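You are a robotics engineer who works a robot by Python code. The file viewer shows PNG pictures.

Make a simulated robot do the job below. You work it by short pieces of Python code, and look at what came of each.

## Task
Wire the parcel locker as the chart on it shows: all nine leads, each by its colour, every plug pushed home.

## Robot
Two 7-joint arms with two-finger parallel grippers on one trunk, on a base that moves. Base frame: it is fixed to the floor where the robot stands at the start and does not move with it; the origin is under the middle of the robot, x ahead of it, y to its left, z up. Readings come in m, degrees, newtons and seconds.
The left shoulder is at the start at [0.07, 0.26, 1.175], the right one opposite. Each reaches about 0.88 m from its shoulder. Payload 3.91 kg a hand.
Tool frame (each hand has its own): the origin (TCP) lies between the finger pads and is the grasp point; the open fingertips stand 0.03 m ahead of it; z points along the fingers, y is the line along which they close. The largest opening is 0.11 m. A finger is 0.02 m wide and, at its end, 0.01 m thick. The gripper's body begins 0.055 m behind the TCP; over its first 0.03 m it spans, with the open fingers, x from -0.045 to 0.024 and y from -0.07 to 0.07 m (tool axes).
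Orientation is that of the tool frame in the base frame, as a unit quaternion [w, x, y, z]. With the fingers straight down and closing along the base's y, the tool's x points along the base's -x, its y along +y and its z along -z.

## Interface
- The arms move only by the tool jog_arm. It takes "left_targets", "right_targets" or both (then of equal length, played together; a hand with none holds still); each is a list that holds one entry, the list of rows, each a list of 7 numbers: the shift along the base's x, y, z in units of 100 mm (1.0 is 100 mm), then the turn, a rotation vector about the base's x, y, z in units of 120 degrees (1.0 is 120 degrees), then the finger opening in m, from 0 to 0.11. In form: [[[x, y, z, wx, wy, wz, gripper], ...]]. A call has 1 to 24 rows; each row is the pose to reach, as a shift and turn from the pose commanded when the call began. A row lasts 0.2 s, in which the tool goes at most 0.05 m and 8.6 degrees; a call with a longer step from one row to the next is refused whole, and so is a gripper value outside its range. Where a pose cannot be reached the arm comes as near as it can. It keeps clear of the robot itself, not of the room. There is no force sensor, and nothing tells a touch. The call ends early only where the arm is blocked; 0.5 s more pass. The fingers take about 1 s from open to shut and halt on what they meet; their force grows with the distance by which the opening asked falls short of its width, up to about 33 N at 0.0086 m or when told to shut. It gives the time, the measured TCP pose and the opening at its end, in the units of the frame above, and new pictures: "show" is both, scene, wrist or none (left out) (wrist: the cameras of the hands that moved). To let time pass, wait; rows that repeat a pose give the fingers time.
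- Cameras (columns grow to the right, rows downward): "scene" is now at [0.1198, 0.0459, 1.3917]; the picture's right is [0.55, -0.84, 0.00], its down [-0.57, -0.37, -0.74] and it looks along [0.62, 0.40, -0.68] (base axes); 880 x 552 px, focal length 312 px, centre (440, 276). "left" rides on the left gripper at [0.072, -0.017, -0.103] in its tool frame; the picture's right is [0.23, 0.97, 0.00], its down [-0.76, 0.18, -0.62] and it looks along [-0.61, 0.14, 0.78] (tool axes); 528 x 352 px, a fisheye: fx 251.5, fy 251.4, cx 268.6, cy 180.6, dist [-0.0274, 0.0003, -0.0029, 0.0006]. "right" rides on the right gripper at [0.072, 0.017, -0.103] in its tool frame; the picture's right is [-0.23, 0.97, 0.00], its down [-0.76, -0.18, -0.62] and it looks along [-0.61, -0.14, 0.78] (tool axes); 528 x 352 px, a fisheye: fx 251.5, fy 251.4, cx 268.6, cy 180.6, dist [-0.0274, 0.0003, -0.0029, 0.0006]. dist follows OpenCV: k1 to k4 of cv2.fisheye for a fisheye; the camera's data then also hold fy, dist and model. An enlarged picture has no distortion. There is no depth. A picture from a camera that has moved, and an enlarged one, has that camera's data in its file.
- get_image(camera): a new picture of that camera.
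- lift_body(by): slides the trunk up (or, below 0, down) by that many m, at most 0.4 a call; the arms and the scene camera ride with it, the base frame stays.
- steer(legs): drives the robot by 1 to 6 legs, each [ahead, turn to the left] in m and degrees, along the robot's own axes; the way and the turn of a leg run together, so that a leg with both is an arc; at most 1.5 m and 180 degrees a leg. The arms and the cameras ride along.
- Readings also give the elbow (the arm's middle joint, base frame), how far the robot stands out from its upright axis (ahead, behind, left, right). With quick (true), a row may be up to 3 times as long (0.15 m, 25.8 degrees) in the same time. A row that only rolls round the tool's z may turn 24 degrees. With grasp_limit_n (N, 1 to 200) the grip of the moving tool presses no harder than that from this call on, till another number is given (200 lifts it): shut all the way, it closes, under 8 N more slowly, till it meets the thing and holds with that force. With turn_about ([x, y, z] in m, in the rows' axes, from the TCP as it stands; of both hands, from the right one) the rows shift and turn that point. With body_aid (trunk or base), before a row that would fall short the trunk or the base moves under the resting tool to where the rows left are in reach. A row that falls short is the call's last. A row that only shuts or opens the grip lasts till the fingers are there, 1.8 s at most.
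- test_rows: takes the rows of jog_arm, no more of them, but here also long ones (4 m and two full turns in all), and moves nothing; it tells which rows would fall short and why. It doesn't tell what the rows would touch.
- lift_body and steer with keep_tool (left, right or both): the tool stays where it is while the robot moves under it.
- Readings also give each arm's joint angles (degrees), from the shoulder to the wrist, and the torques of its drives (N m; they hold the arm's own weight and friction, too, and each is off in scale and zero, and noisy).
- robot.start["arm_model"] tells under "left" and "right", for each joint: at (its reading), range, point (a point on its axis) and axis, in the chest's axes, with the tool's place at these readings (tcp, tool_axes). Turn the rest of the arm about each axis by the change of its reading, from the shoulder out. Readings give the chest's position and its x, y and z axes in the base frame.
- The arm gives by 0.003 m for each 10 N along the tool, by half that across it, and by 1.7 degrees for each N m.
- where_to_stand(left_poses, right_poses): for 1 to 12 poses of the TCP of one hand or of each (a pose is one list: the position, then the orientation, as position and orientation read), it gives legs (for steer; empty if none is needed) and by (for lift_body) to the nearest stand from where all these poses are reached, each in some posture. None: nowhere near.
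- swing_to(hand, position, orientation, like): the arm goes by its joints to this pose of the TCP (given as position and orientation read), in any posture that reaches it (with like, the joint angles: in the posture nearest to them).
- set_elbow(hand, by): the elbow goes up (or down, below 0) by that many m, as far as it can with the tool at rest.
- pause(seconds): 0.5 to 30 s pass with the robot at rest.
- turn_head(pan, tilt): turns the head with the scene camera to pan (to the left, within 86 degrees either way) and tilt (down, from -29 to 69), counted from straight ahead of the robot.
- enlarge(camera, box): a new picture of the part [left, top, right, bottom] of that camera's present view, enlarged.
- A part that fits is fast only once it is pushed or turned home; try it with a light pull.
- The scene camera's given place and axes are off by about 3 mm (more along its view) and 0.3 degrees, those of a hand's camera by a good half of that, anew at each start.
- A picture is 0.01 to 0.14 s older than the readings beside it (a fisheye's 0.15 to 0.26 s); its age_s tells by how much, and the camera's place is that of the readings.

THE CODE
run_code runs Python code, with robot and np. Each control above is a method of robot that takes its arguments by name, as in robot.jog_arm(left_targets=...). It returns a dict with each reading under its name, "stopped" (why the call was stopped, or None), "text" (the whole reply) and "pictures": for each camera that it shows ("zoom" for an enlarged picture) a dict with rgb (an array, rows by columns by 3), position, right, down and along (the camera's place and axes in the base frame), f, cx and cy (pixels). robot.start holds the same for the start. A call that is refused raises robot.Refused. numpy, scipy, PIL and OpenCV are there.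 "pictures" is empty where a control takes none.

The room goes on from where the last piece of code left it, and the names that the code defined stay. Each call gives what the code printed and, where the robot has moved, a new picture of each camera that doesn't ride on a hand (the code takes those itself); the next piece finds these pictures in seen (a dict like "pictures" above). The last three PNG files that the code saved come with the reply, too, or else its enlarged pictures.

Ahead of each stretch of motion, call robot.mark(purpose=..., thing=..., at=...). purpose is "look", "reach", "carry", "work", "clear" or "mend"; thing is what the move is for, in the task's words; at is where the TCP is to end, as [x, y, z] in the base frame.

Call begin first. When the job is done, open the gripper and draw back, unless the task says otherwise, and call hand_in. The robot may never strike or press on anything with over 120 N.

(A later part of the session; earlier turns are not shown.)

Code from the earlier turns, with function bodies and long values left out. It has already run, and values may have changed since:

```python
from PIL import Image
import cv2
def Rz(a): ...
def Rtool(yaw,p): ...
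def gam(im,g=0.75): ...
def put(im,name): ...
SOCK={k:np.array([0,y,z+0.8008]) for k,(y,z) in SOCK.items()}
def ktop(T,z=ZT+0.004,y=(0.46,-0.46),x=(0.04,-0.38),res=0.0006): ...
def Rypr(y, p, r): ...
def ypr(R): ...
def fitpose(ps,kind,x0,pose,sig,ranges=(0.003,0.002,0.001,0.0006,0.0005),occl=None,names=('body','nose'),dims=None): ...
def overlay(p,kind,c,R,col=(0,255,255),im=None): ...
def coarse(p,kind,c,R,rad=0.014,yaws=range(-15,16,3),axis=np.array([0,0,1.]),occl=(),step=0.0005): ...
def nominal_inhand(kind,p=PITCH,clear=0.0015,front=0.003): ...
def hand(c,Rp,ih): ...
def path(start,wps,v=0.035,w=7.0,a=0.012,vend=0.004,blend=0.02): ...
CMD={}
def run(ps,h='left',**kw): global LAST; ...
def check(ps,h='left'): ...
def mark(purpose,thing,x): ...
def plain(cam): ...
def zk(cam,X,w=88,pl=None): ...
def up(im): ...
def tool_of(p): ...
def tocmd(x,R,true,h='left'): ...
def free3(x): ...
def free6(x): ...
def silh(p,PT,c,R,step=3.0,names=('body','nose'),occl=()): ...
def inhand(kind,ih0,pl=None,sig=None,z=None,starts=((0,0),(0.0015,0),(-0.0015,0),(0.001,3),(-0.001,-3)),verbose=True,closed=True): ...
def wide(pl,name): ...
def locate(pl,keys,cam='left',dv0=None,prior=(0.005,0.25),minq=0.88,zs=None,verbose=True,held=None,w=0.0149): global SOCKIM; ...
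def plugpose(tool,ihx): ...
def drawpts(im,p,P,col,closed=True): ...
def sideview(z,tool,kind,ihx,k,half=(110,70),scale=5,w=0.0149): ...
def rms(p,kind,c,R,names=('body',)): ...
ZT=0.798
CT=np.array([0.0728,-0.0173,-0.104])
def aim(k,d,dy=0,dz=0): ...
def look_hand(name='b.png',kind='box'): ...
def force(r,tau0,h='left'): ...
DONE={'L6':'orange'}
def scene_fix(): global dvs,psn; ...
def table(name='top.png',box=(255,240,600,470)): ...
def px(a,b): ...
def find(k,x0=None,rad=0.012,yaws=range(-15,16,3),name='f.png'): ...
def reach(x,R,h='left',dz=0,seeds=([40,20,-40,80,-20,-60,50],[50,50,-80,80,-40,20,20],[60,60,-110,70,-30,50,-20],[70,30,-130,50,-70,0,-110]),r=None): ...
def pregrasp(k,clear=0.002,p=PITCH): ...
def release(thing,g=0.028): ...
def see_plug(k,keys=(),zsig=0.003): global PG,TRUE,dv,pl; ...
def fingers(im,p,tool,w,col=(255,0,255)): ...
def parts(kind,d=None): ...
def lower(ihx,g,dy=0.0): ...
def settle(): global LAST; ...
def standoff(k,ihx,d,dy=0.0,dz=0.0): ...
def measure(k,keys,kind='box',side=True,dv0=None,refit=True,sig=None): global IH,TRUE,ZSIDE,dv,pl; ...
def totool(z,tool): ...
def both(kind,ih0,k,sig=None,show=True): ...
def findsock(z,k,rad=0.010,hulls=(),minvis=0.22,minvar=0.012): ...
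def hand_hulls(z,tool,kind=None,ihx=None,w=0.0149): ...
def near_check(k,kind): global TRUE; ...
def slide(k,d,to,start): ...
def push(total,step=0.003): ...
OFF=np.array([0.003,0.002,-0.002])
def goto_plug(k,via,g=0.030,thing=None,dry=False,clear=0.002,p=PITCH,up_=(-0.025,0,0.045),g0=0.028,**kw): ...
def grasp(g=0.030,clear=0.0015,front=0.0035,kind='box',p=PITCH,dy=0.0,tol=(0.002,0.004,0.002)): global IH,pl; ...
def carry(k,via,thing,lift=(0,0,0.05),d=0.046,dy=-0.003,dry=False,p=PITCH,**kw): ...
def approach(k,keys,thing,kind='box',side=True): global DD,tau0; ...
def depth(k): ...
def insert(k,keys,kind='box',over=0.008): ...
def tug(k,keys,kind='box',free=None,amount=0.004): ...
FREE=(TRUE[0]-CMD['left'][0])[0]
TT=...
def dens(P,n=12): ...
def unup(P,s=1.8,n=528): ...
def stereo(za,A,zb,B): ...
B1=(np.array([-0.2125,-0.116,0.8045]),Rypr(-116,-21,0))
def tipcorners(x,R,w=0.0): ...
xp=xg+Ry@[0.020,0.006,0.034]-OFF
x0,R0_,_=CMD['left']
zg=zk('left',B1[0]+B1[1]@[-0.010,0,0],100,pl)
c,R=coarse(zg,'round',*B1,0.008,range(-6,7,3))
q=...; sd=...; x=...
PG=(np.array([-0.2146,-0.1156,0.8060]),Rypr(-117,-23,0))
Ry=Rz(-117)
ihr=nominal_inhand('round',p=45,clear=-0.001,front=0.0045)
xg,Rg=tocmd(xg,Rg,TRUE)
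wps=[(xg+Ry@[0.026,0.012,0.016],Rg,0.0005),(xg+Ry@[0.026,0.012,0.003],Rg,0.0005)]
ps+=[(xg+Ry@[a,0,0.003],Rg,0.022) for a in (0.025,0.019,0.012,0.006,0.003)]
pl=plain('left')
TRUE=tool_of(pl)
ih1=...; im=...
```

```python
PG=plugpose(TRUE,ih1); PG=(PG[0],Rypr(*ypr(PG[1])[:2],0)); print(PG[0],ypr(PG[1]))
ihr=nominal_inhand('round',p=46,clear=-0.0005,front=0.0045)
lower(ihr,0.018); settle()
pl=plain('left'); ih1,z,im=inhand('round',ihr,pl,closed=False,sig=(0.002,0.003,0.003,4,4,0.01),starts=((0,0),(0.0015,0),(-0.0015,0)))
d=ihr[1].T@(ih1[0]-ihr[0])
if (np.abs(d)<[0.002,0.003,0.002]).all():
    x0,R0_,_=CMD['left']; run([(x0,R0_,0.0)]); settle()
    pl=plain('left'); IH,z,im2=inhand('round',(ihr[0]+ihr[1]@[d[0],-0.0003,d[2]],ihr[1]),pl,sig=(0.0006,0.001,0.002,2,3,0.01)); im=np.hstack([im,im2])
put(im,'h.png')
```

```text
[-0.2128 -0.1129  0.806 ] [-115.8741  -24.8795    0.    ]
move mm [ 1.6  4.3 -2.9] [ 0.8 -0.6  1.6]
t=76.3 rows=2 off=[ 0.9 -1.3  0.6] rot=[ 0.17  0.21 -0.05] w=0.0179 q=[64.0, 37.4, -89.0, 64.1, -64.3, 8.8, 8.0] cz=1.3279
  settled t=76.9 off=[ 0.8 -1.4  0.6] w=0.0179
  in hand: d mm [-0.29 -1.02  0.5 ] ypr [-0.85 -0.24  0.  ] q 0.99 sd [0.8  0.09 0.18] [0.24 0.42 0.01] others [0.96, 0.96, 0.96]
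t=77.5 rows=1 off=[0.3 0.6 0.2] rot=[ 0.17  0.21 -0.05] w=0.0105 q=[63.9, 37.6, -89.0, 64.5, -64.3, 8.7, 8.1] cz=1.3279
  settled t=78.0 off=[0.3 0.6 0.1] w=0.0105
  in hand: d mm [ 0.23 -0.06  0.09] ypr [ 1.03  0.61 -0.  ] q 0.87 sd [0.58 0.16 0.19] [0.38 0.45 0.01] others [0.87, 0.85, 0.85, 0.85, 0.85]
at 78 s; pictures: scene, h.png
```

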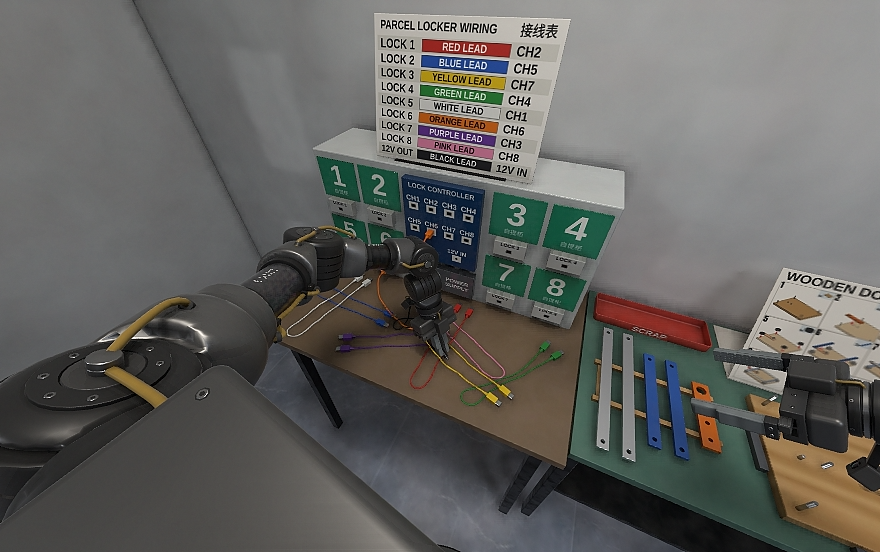

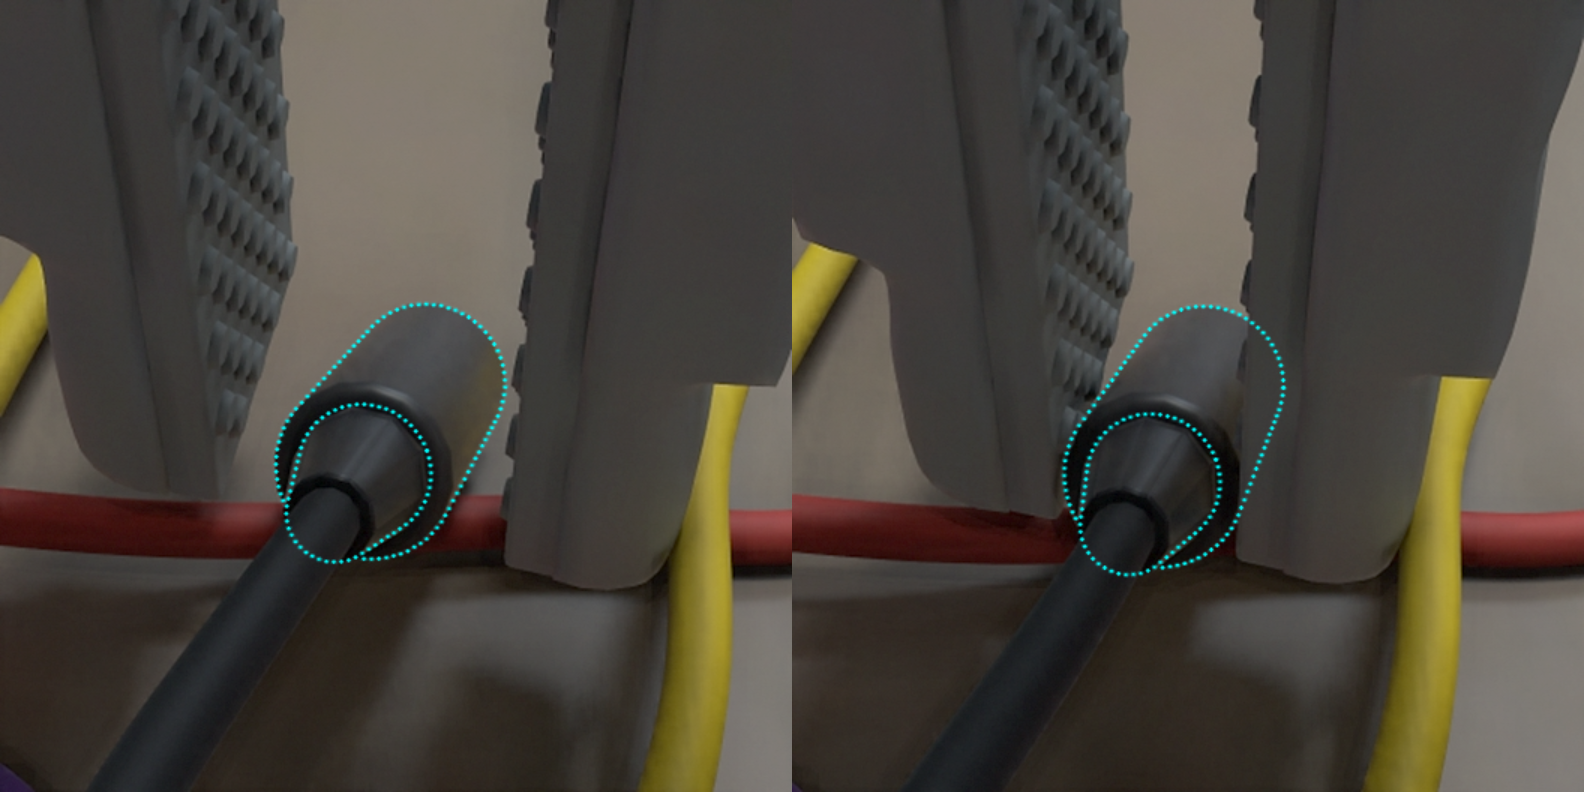

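```python
xs_,Rs_=standoff('IN',IH,0.042,-0.003); x0,R0_,_=CMD['left']
wps=[(x0+[0,0,0.06],R0_,0.0),(np.array([-0.205,-0.09,0.955]),Rtool(-60,34),0.0),(np.array([-0.15,-0.068,0.99]),Rtool(-6,45),0.0),(xs_,Rs_,0.0)]
ps=path(CMD['left'],wps,blend=0.03,v=0.04,w=8.0); check(ps)
mark('carry','black lead to 12V IN',standoff('IN',IH,0)[0]); run(ps); settle(); wide(plain('left'),'a.png')
RKEYS=['L4','L8','C4','L3','IN','L7']
IH2=measure('IN',['IN','L3','L7','L2','L8','L5'],kind='round')
IH3=both('round',IH2,'IN')
```

```text
rows 22 max err 0.0001 min margin 23 end q [ 48.  47. -53.  96. -47. -53. 106.]
every row is in reach
t=82.9 rows=22 off=[ 0.7 -0.8 -0.2] rot=[ 0.2   0.21 -0.  ] w=0.0105 q=[55.3, 49.0, -64.0, 95.5, -45.4, -50.2, 111.6] cz=1.328
  settled t=83.8 off=[ 0.5 -0.3 -0.2] w=0.0105
  in hand: d mm [ 0.02 -0.18 -0.15] ypr [-0.46 -0.15 -0.  ] q 0.91 sd [0.3  0.16 0.15] [0.4  0.39 0.01] others [0.89]
  skip L3 0.32
  loc mm [ 2.41  0.51 -1.53] deg [ 0.    0.02 -0.05] sd [0.27 0.15 0.36] [0.03 0.11 0.04]
  res {'IN': [0.01, -0.02, 1.0], 'L7': [-0.1, 0.06, 0.99], 'L2': [-0.13, 0.13, 0.99], 'L8': [0.04, 0.18, 1.0], 'L5': [0.07, 0.08, 0.98]}
true-cmd [ 4.13  1.25 -3.21] [-0.04  0.18 -0.1 ]
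PLUG - SOCKET mm [-40.93  -4.    -1.47] ypr [-0.57 -0.33 -0.04] torques [22.0, 5.41, 6.29, 3.79, 0.94, -0.35, -0.01]
  starts [(0.96, np.float64(1.3)), (0.96, np.float64(1.3)), (0.96, np.float64(1.4))]
  both: d mm [ 1.34  0.19 -0.23] [-0.1   0.54 -0.  ] sd [0.21 0.16 0.14] PLUG - SOCKET mm [-39.58  -3.82  -1.71] ypr [-0.67  0.21 -0.04]
at 84 s; pictures: scene, a.png, m.png
```

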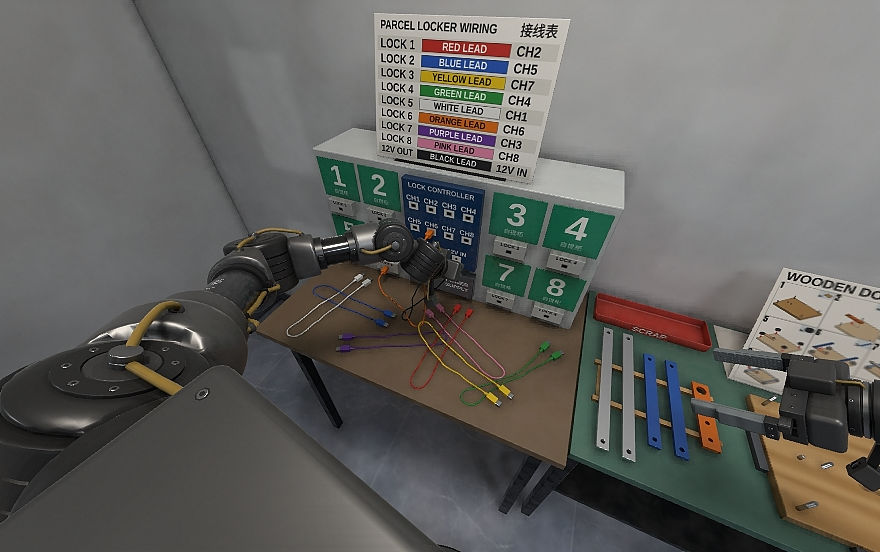

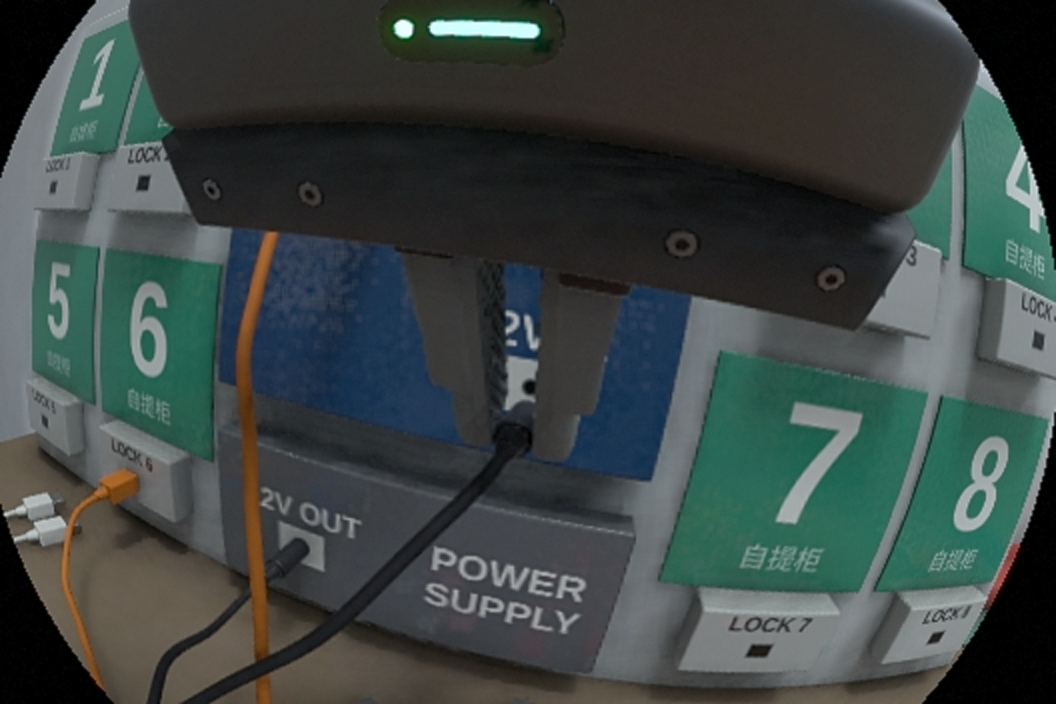

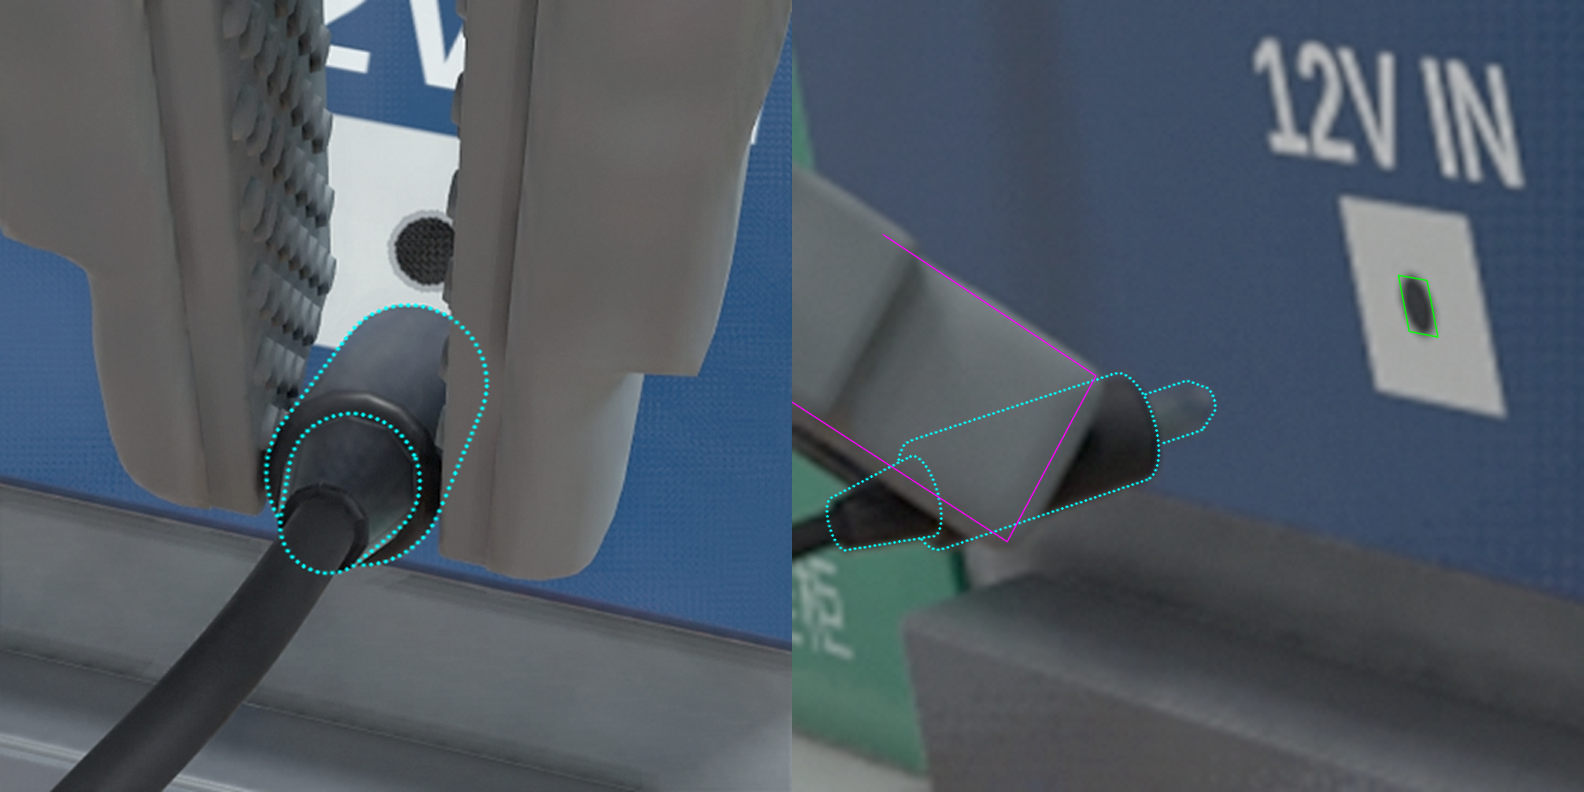

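```python
IH=IH3; KEYS=['L7','L8','L5','L1','L4']
def finish(k,keys,thing,col,kind='box',over=0.0085,survey=True):
    global FREE,TT
    approach(k,keys,thing,kind); c,R=plugpose(TRUE,IH); e=c-SOCK[k]-DD
    if np.abs(e[1:]).max()>0.0016 or np.abs(ypr(R)).max()>1.5: print('NOT CENTRED',e); return False
    FREE=(TRUE[0]-CMD['left'][0])[0]
    insert(k,keys,kind,over); im=np.array(Image.open('m.png'))
    if depth(k)<-0.0007: print('NOT HOME'); return False
    d0=depth(k); tug(k,keys,kind,free=FREE); put(im,'m.png'); print('moved in the pull mm',round((depth(k)-d0)*1000,2))
    DONE[k]=col
    if survey: TT=table()
    return True
finish('IN',KEYS,'black plug into 12V IN','black','round',over=0.009)
```

```text
t=84.8 rows=4 off=[ 0.6  1.7 -0.4] rot=[-0.01 -0.03  0.01] w=0.0105 q=[56.9, 47.1, -63.6, 89.2, -44.0, -47.5, 107.9] cz=1.328
  settled t=85.5 off=[0.  0.9 0.4] w=0.0105
  loc mm [ 0.04  0.71 -2.18] deg [-0.06  0.04 -0.04] sd [0.33 0.45 0.47] [0.04 0.12 0.05]
  res {'L7': [-0.0, -0.0, 0.99], 'L8': [0.05, 0.02, 1.0], 'L5': [-0.02, 0.04, 0.98], 'L1': [0.03, -0.01, 0.99]}
true-cmd [ 3.75  2.02 -2.3 ] [-0.04 -0.02 -0.29]
PLUG - SOCKET mm [-12.8    0.66   1.04] ypr [-0.18  0.2   0.  ] torques [23.95, 4.61, 6.41, 3.56, 0.92, -0.24, 0.0]
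  socket seen at [0. 0. 0.] match 0
t=87.9 rows=8 off=[-8.4  1.1  1.1] rot=[ 0.2   0.89 -0.13] w=0.0105 q=[58.2, 44.8, -63.2, 84.3, -45.0, -45.8, 106.3] cz=1.3277
  settled t=88.4 off=[-8.4  1.1  1.2] w=0.0105
push N [13.5  0.1 -0.1]
  loc mm [ 0.44  0.56 -3.69] deg [ 0.01 -0.05  0.04] sd [0.34 1.18 0.52] [0.06 0.12 0.08]
  res {'L8': [-0.01, 0.0, 1.0], 'L5': [0.1, -0.01, 0.98], 'L1': [-0.09, -0.02, 0.99]}
true-cmd [-4.67  2.   -2.17] [ 0.14  0.84 -0.31]
PLUG - SOCKET mm [ 0.25  0.03 -0.38] ypr [-0.02 -0.85  0.18] torques [31.17, 4.2, 8.86, 1.66, 2.89, -0.83, -0.04]
t=89.3 rows=3 off=[ 3.8 -0.2 -0.7] rot=[-0.08 -0.12  0.05] w=0.0105 q=[57.3, 45.7, -63.1, 86.4, -43.4, -47.0, 106.4] cz=1.3292
  settled t=89.8 off=[ 3.9 -0.1 -0.8] w=0.0105
push N [-5.7 -1.3  0.7]
  loc mm [ 1.11 -0.74 -2.66] deg [-0.1  -0.01 -0.02] sd [0.34 1.17 0.52] [0.06 0.12 0.08]
  res {'L8': [0.0, -0.0, 1.0], 'L5': [0.04, -0.01, 0.98], 'L1': [-0.02, 0.01, 0.98]}
true-cmd [ 7.29  1.56 -2.95] [-0.08 -0.23 -0.04]
PLUG - SOCKET mm [ 0.2  -0.34 -0.53] ypr [ 0.24  0.21 -0.04] torques [21.49, 4.45, 5.22, 5.21, 0.42, 0.18, -0.09]
moved in the pull mm -0.04
at 90 s; pictures: scene, n.png, m.png, top.png
```

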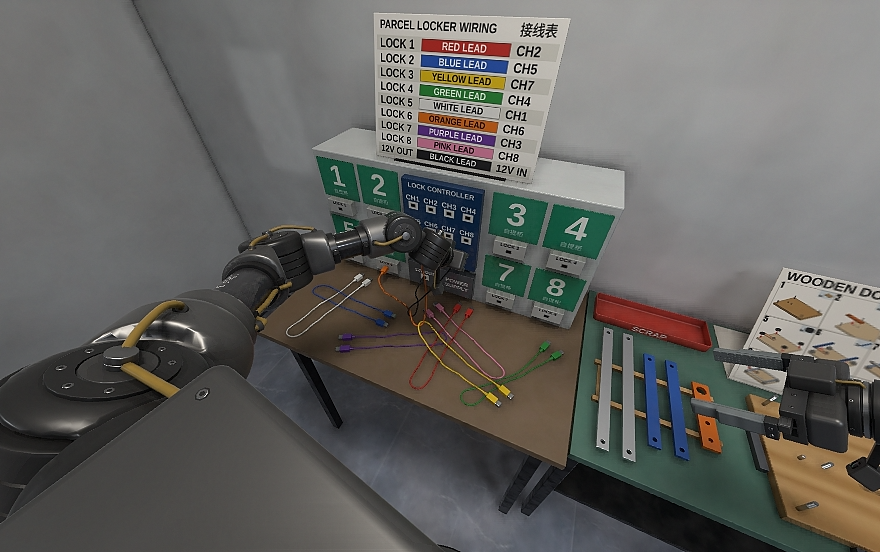

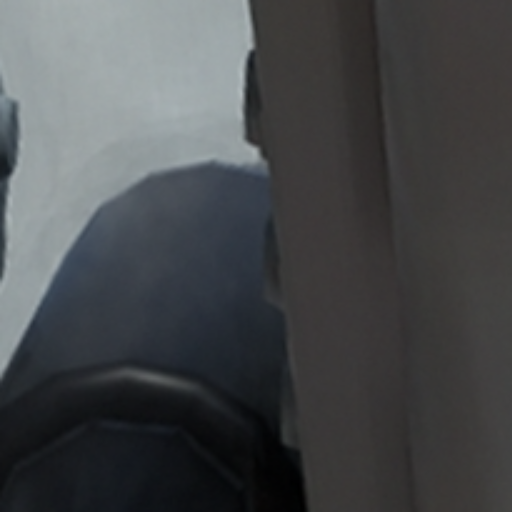

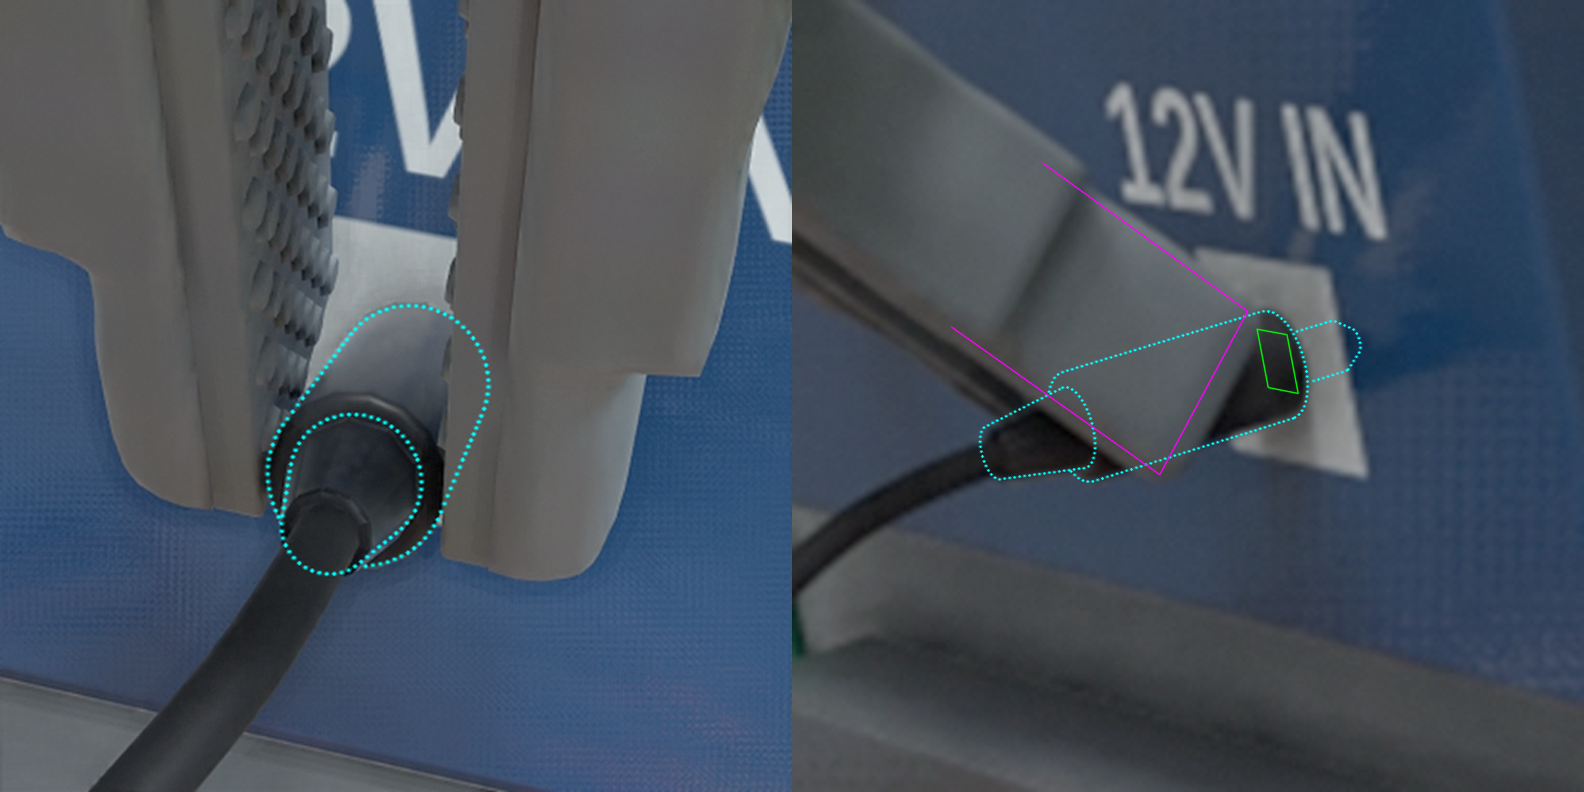

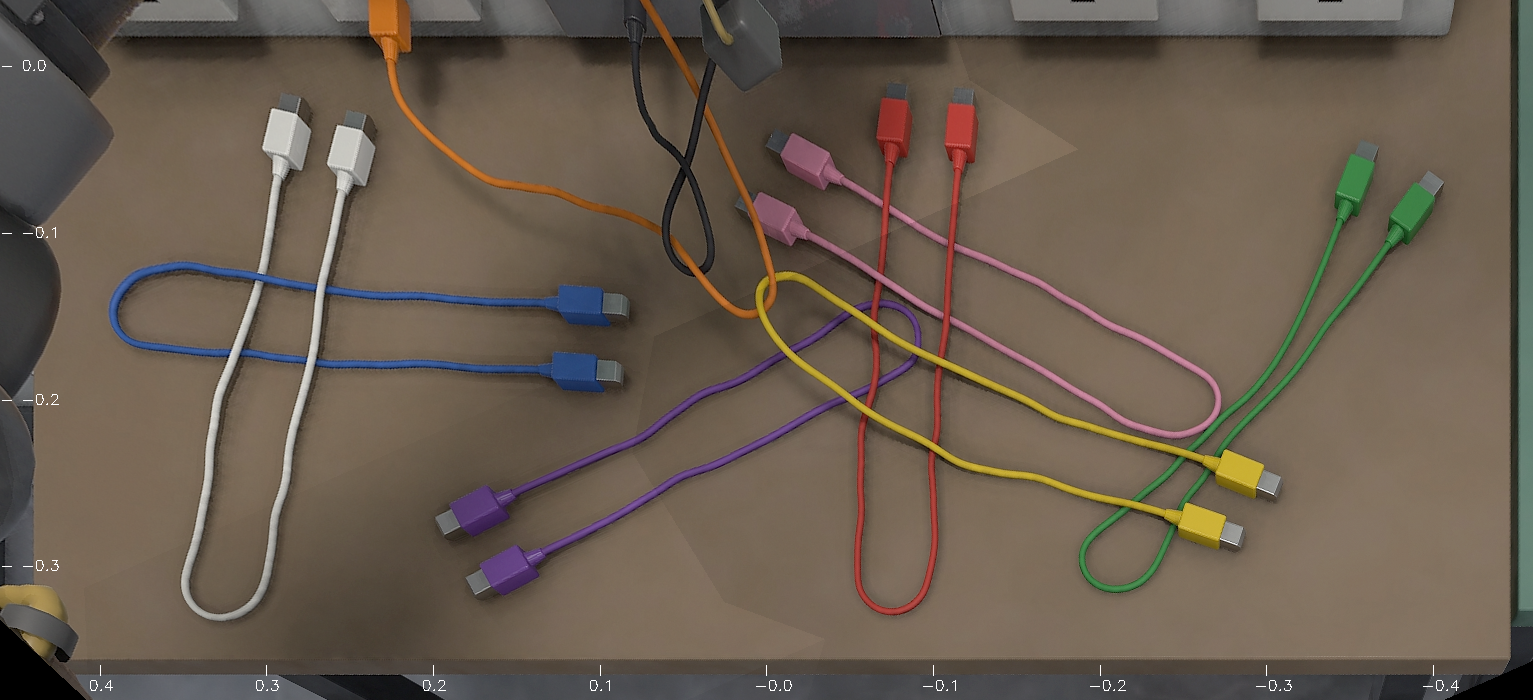

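```python
a=find('yellow1',px((1220,466),(1280,487)),rad=0.008); b=find('yellow2',px((1183,519),(1243,537)),rad=0.008)
put(np.hstack([a,b]),'f.png')
put(gam(ktop(TT,z=ZT+0.003,y=(-0.19,-0.34),x=(-0.19,-0.32),res=0.00018)),'a.png')
ps=goto_plug('yellow1',[((-0.16,-0.13,0.99),-35),((-0.225,-0.255,0.91),-103)],g=0.027,dry=True,g0=0.026)
```

```text
yellow1 [  -0.2492   -0.2955 -112.6961] 0.82
yellow2 [  -0.2798   -0.2732 -109.6403] 0.85
rows 20 max err 0.0001 min margin 29 end q [  66.   28. -100.   69.  -43.   25.   28.]
every row is in reach
[-0.0451 -0.0534  1.0014] 0 cam [-0.17  -0.07   1.023]
[-0.0547 -0.0536  1.0183] 0 cam [-0.18 -0.07  1.04]
[-0.0705 -0.0581  1.0337] -2 cam [-0.196 -0.07   1.056]
[-0.0911 -0.0738  1.0261] -9 cam [-0.217 -0.07   1.05 ]
[-0.1119 -0.0907  1.0153] -17 cam [-0.236 -0.071  1.04 ]
[-0.1326 -0.1076  1.0044] -25 cam [-0.253 -0.071  1.031]
[-0.1527 -0.1244  0.9936] -33 cam [-0.266 -0.072  1.022]
[-0.1649 -0.1396  0.9839] -40 cam [-0.271 -0.073  1.012]
[-0.1724 -0.1538  0.9748] -48 cam [-0.268 -0.074  1.003]
[-0.1797 -0.1679  0.9657] -56 cam [-0.264 -0.076  0.994]
[-0.1871 -0.1821  0.9567] -63 cam [-0.258 -0.079  0.985]
[-0.1945 -0.1963  0.9476] -71 cam [-0.251 -0.085  0.976]
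[-0.2018 -0.2104  0.9385] -79 cam [-0.243 -0.092  0.967]
[-0.2092 -0.2246  0.9295] -86 cam [-0.234 -0.102  0.958]
[-0.2166 -0.2388  0.9204] -94 cam [-0.225 -0.114  0.949]
[-0.2235 -0.2513  0.9098] -101 cam [-0.216 -0.127  0.938]
[-0.2293 -0.2569  0.8899] -106 cam [-0.211 -0.133  0.918]
[-0.2335 -0.2591  0.8708] -110 cam [-0.208 -0.137  0.899]
[-0.236  -0.2604  0.8591] -112 cam [-0.206 -0.139  0.888]
[-0.2368 -0.2608  0.8554] -113 cam [-0.205 -0.14   0.884]
at 90 s; pictures: scene, f.png, a.png
```

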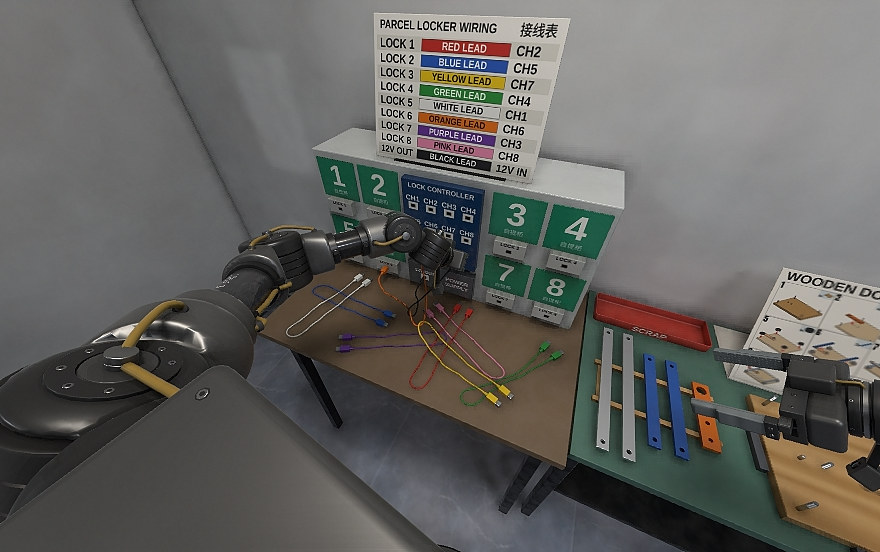

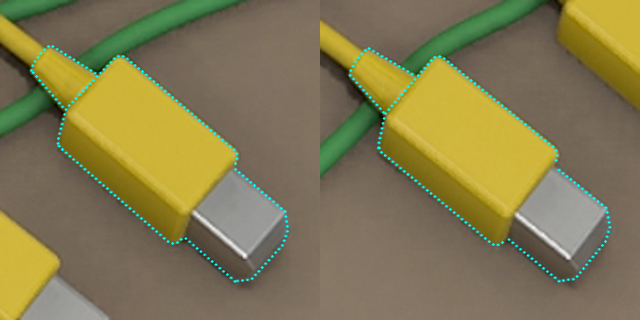

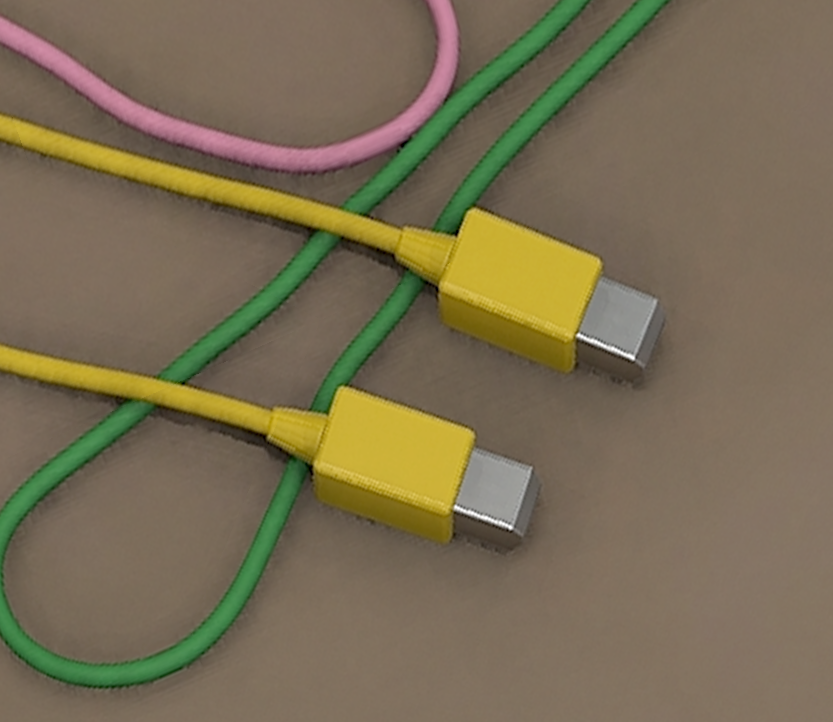

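```python
OFF=np.array([0.0035,0.0015,-0.0025])
release('black lead at 12V IN',0.026)
goto_plug('yellow1',[((-0.16,-0.13,0.99),-35),((-0.225,-0.255,0.91),-103)],g=0.024,g0=0.026)
zg=see_plug('yellow1')
```

```text
t=90.6 rows=1 off=[ 0.5 -0.9 -1. ] rot=[ 0.01 -0.23  0.09] w=0.0255 q=[57.9, 46.1, -64.7, 86.8, -42.8, -46.7, 107.2] cz=1.3292
rows 20 max err 0.0001 min margin 30 end q [  66.   28. -100.   68.  -43.   26.   28.]
every row is in reach
t=95.0 rows=20 off=[ 1.  -1.3  0.4] rot=[-0.02 -0.26  0.02] w=0.0246 q=[60.4, 27.9, -86.6, 65.8, -54.1, 20.5, 20.7] cz=1.3286
  settled t=95.5 off=[-0.   0.9 -0.4] w=0.0246
yellow1 [  -0.2506   -0.2975    0.8055 -111.7818] q 0.82 sd [0.0001 0.0003 0.0002] scene [  -0.2492   -0.2955 -112.6961] | free [  -0.2505   -0.297     0.8057 -111.7419   -0.24      0.4159] 0.98
at 96 s; pictures: scene, g.png
```

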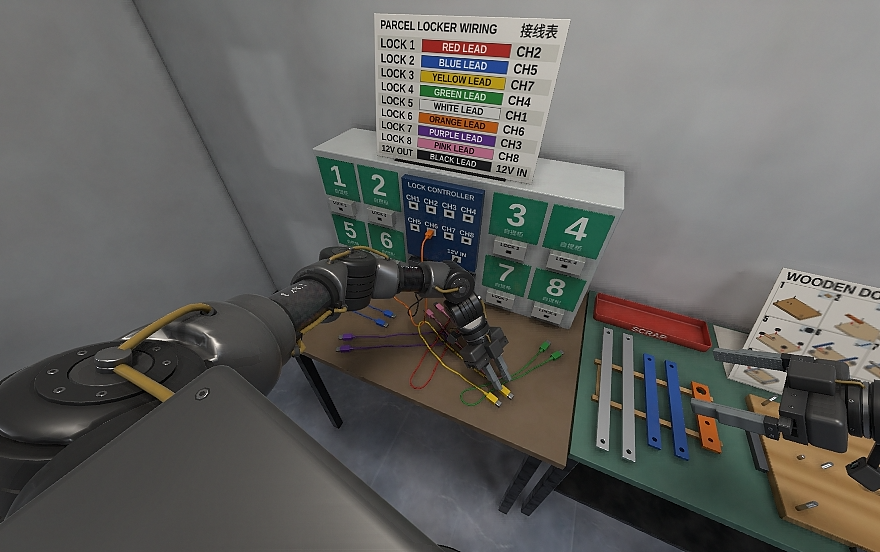

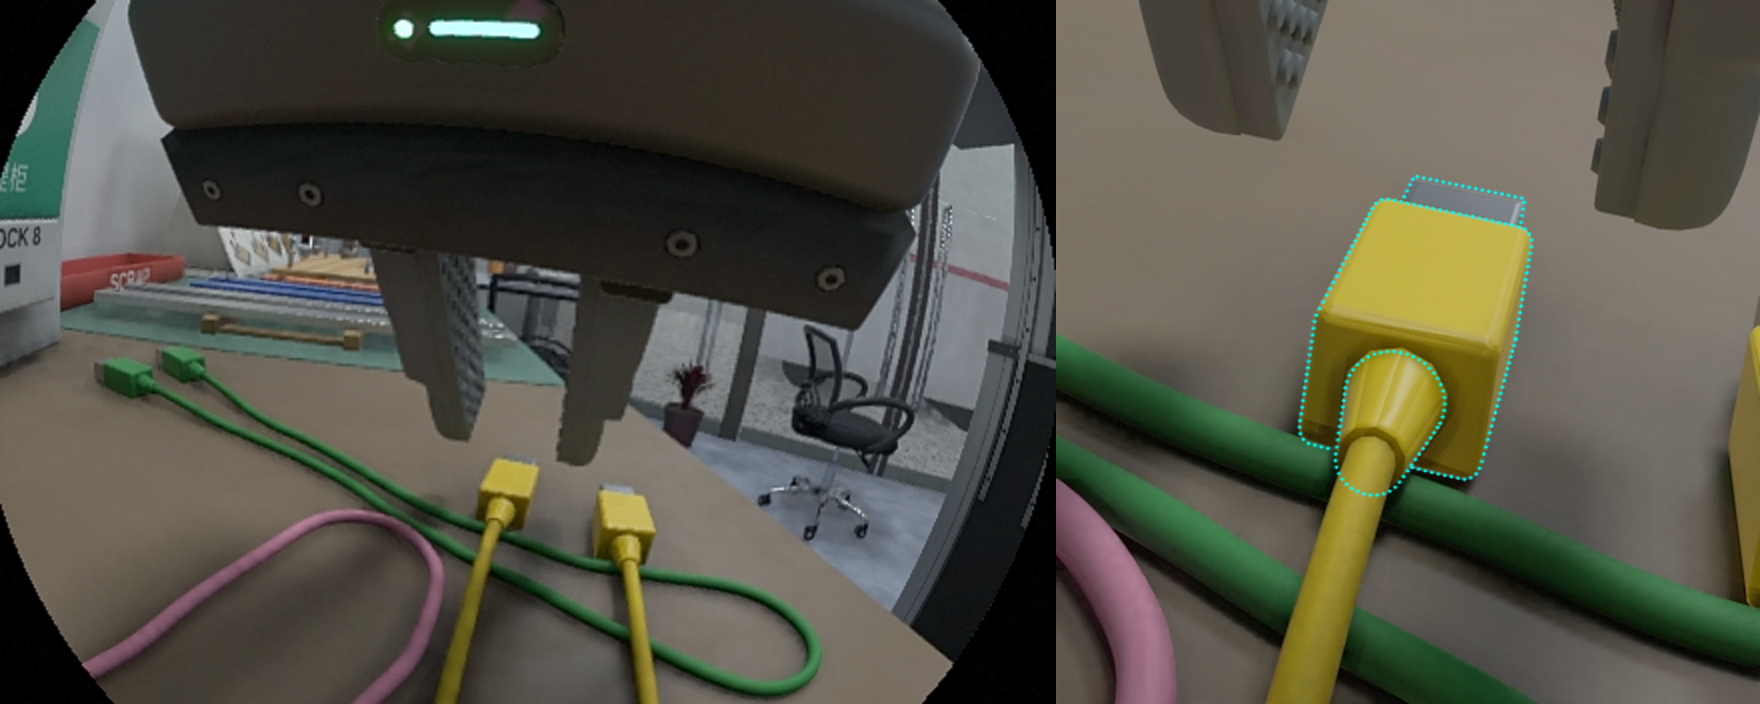

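```python
ok=grasp(g=0.024,front=0.003); print(ok)
if ok:
    carry('C7',[((-0.20,-0.15,0.99),-55),((-0.13,-0.05,1.06),-5)],'yellow lead to CH7')
    RKEYS=['L4','L8','C4','L3','C1','L7']
    IH2=measure('C7',['C7','C8','C5','L2','L3','L7'])
    IH3=both('box',IH2,'C7')
```

```text
move mm [ -2.6  -7.2 -25.1] [-0.1  0.2  0.8]
t=96.8 rows=4 off=[0.4 0.9 2.1] rot=[-0.05  0.1  -0.08] w=0.0246 q=[58.6, 25.4, -87.6, 61.1, -52.4, 21.5, 19.0] cz=1.3286
  settled t=97.3 off=[0.4 0.9 1.9] w=0.0246
  in hand: d mm [-0.27  0.7  -0.37] ypr [ 0.6  -1.61  0.31] q 0.94 sd [0.51 0.06 0.16] [0.22 0.23 0.41] others [0.93, 0.93, 0.93]
t=98.1 rows=1 off=[ 0.8 -0.4 -0.5] rot=[-0.05  0.1  -0.08] w=0.0147 q=[58.5, 25.4, -87.6, 61.2, -52.4, 21.3, 19.0] cz=1.3286
  settled t=98.6 off=[ 0.8 -0.4 -0.5] w=0.0147
  in hand: d mm [-0.47  0.19  0.12] ypr [ 0.06 -1.19  0.25] q 0.93 sd [0.35 0.12 0.12] [0.26 0.22 0.34] others [0.88, 0.88]
True
rows 20 max err 0.0001 min margin 28 end q [ 80.  54. -86. 100. -56. -40. 133.]
every row is in reach
t=103.1 rows=20 off=[-0.8 -0.4  0.9] rot=[-0.03 -0.13 -0.1 ] w=0.0148 q=[65.5, 52.3, -62.4, 99.4, -65.4, -44.9, 126.3] cz=1.3285
  settled t=103.6 off=[-0.9 -0.4  0.7] w=0.0148
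  in hand: d mm [-0.1  -0.21  0.1 ] ypr [-0.3   0.43 -0.02] q 0.98 sd [0.27 0.1  0.09] [0.23 0.19 0.26] others [1.0]
  loc mm [ 1.01 -0.28 -2.85] deg [-0.11  0.02  0.01] sd [0.3  0.26 0.86] [0.04 0.25 0.07]
  res {'C7': [0.01, 0.01, 0.99], 'C8': [-0.11, -0.04, 0.99], 'C5': [-0.08, -0.01, 0.99], 'L2': [0.04, 0.01, 0.99], 'L3': [0.02, -0.01, 0.99]}
true-cmd [ 3.19  1.37 -2.84] [-0.07 -0.13 -0.1 ]
PLUG - SOCKET mm [-46.36  -3.43  -0.17] ypr [-0.4   0.56 -0.1 ] torques [22.13, 4.28, 6.18, 2.52, 0.77, -0.45, -0.03]
  starts [(0.92, np.float64(-1.5)), (0.92, np.float64(-1.5)), (0.92, np.float64(-1.5))]
  both: d mm [-1.48 -0.25  0.39] [-0.09 -0.82 -0.01] sd [0.16 0.11 0.08] PLUG - SOCKET mm [-47.84  -3.66   0.21] ypr [-0.49 -0.26 -0.1 ]
at 104 s; pictures: scene, h.png, a.png, m.png
```

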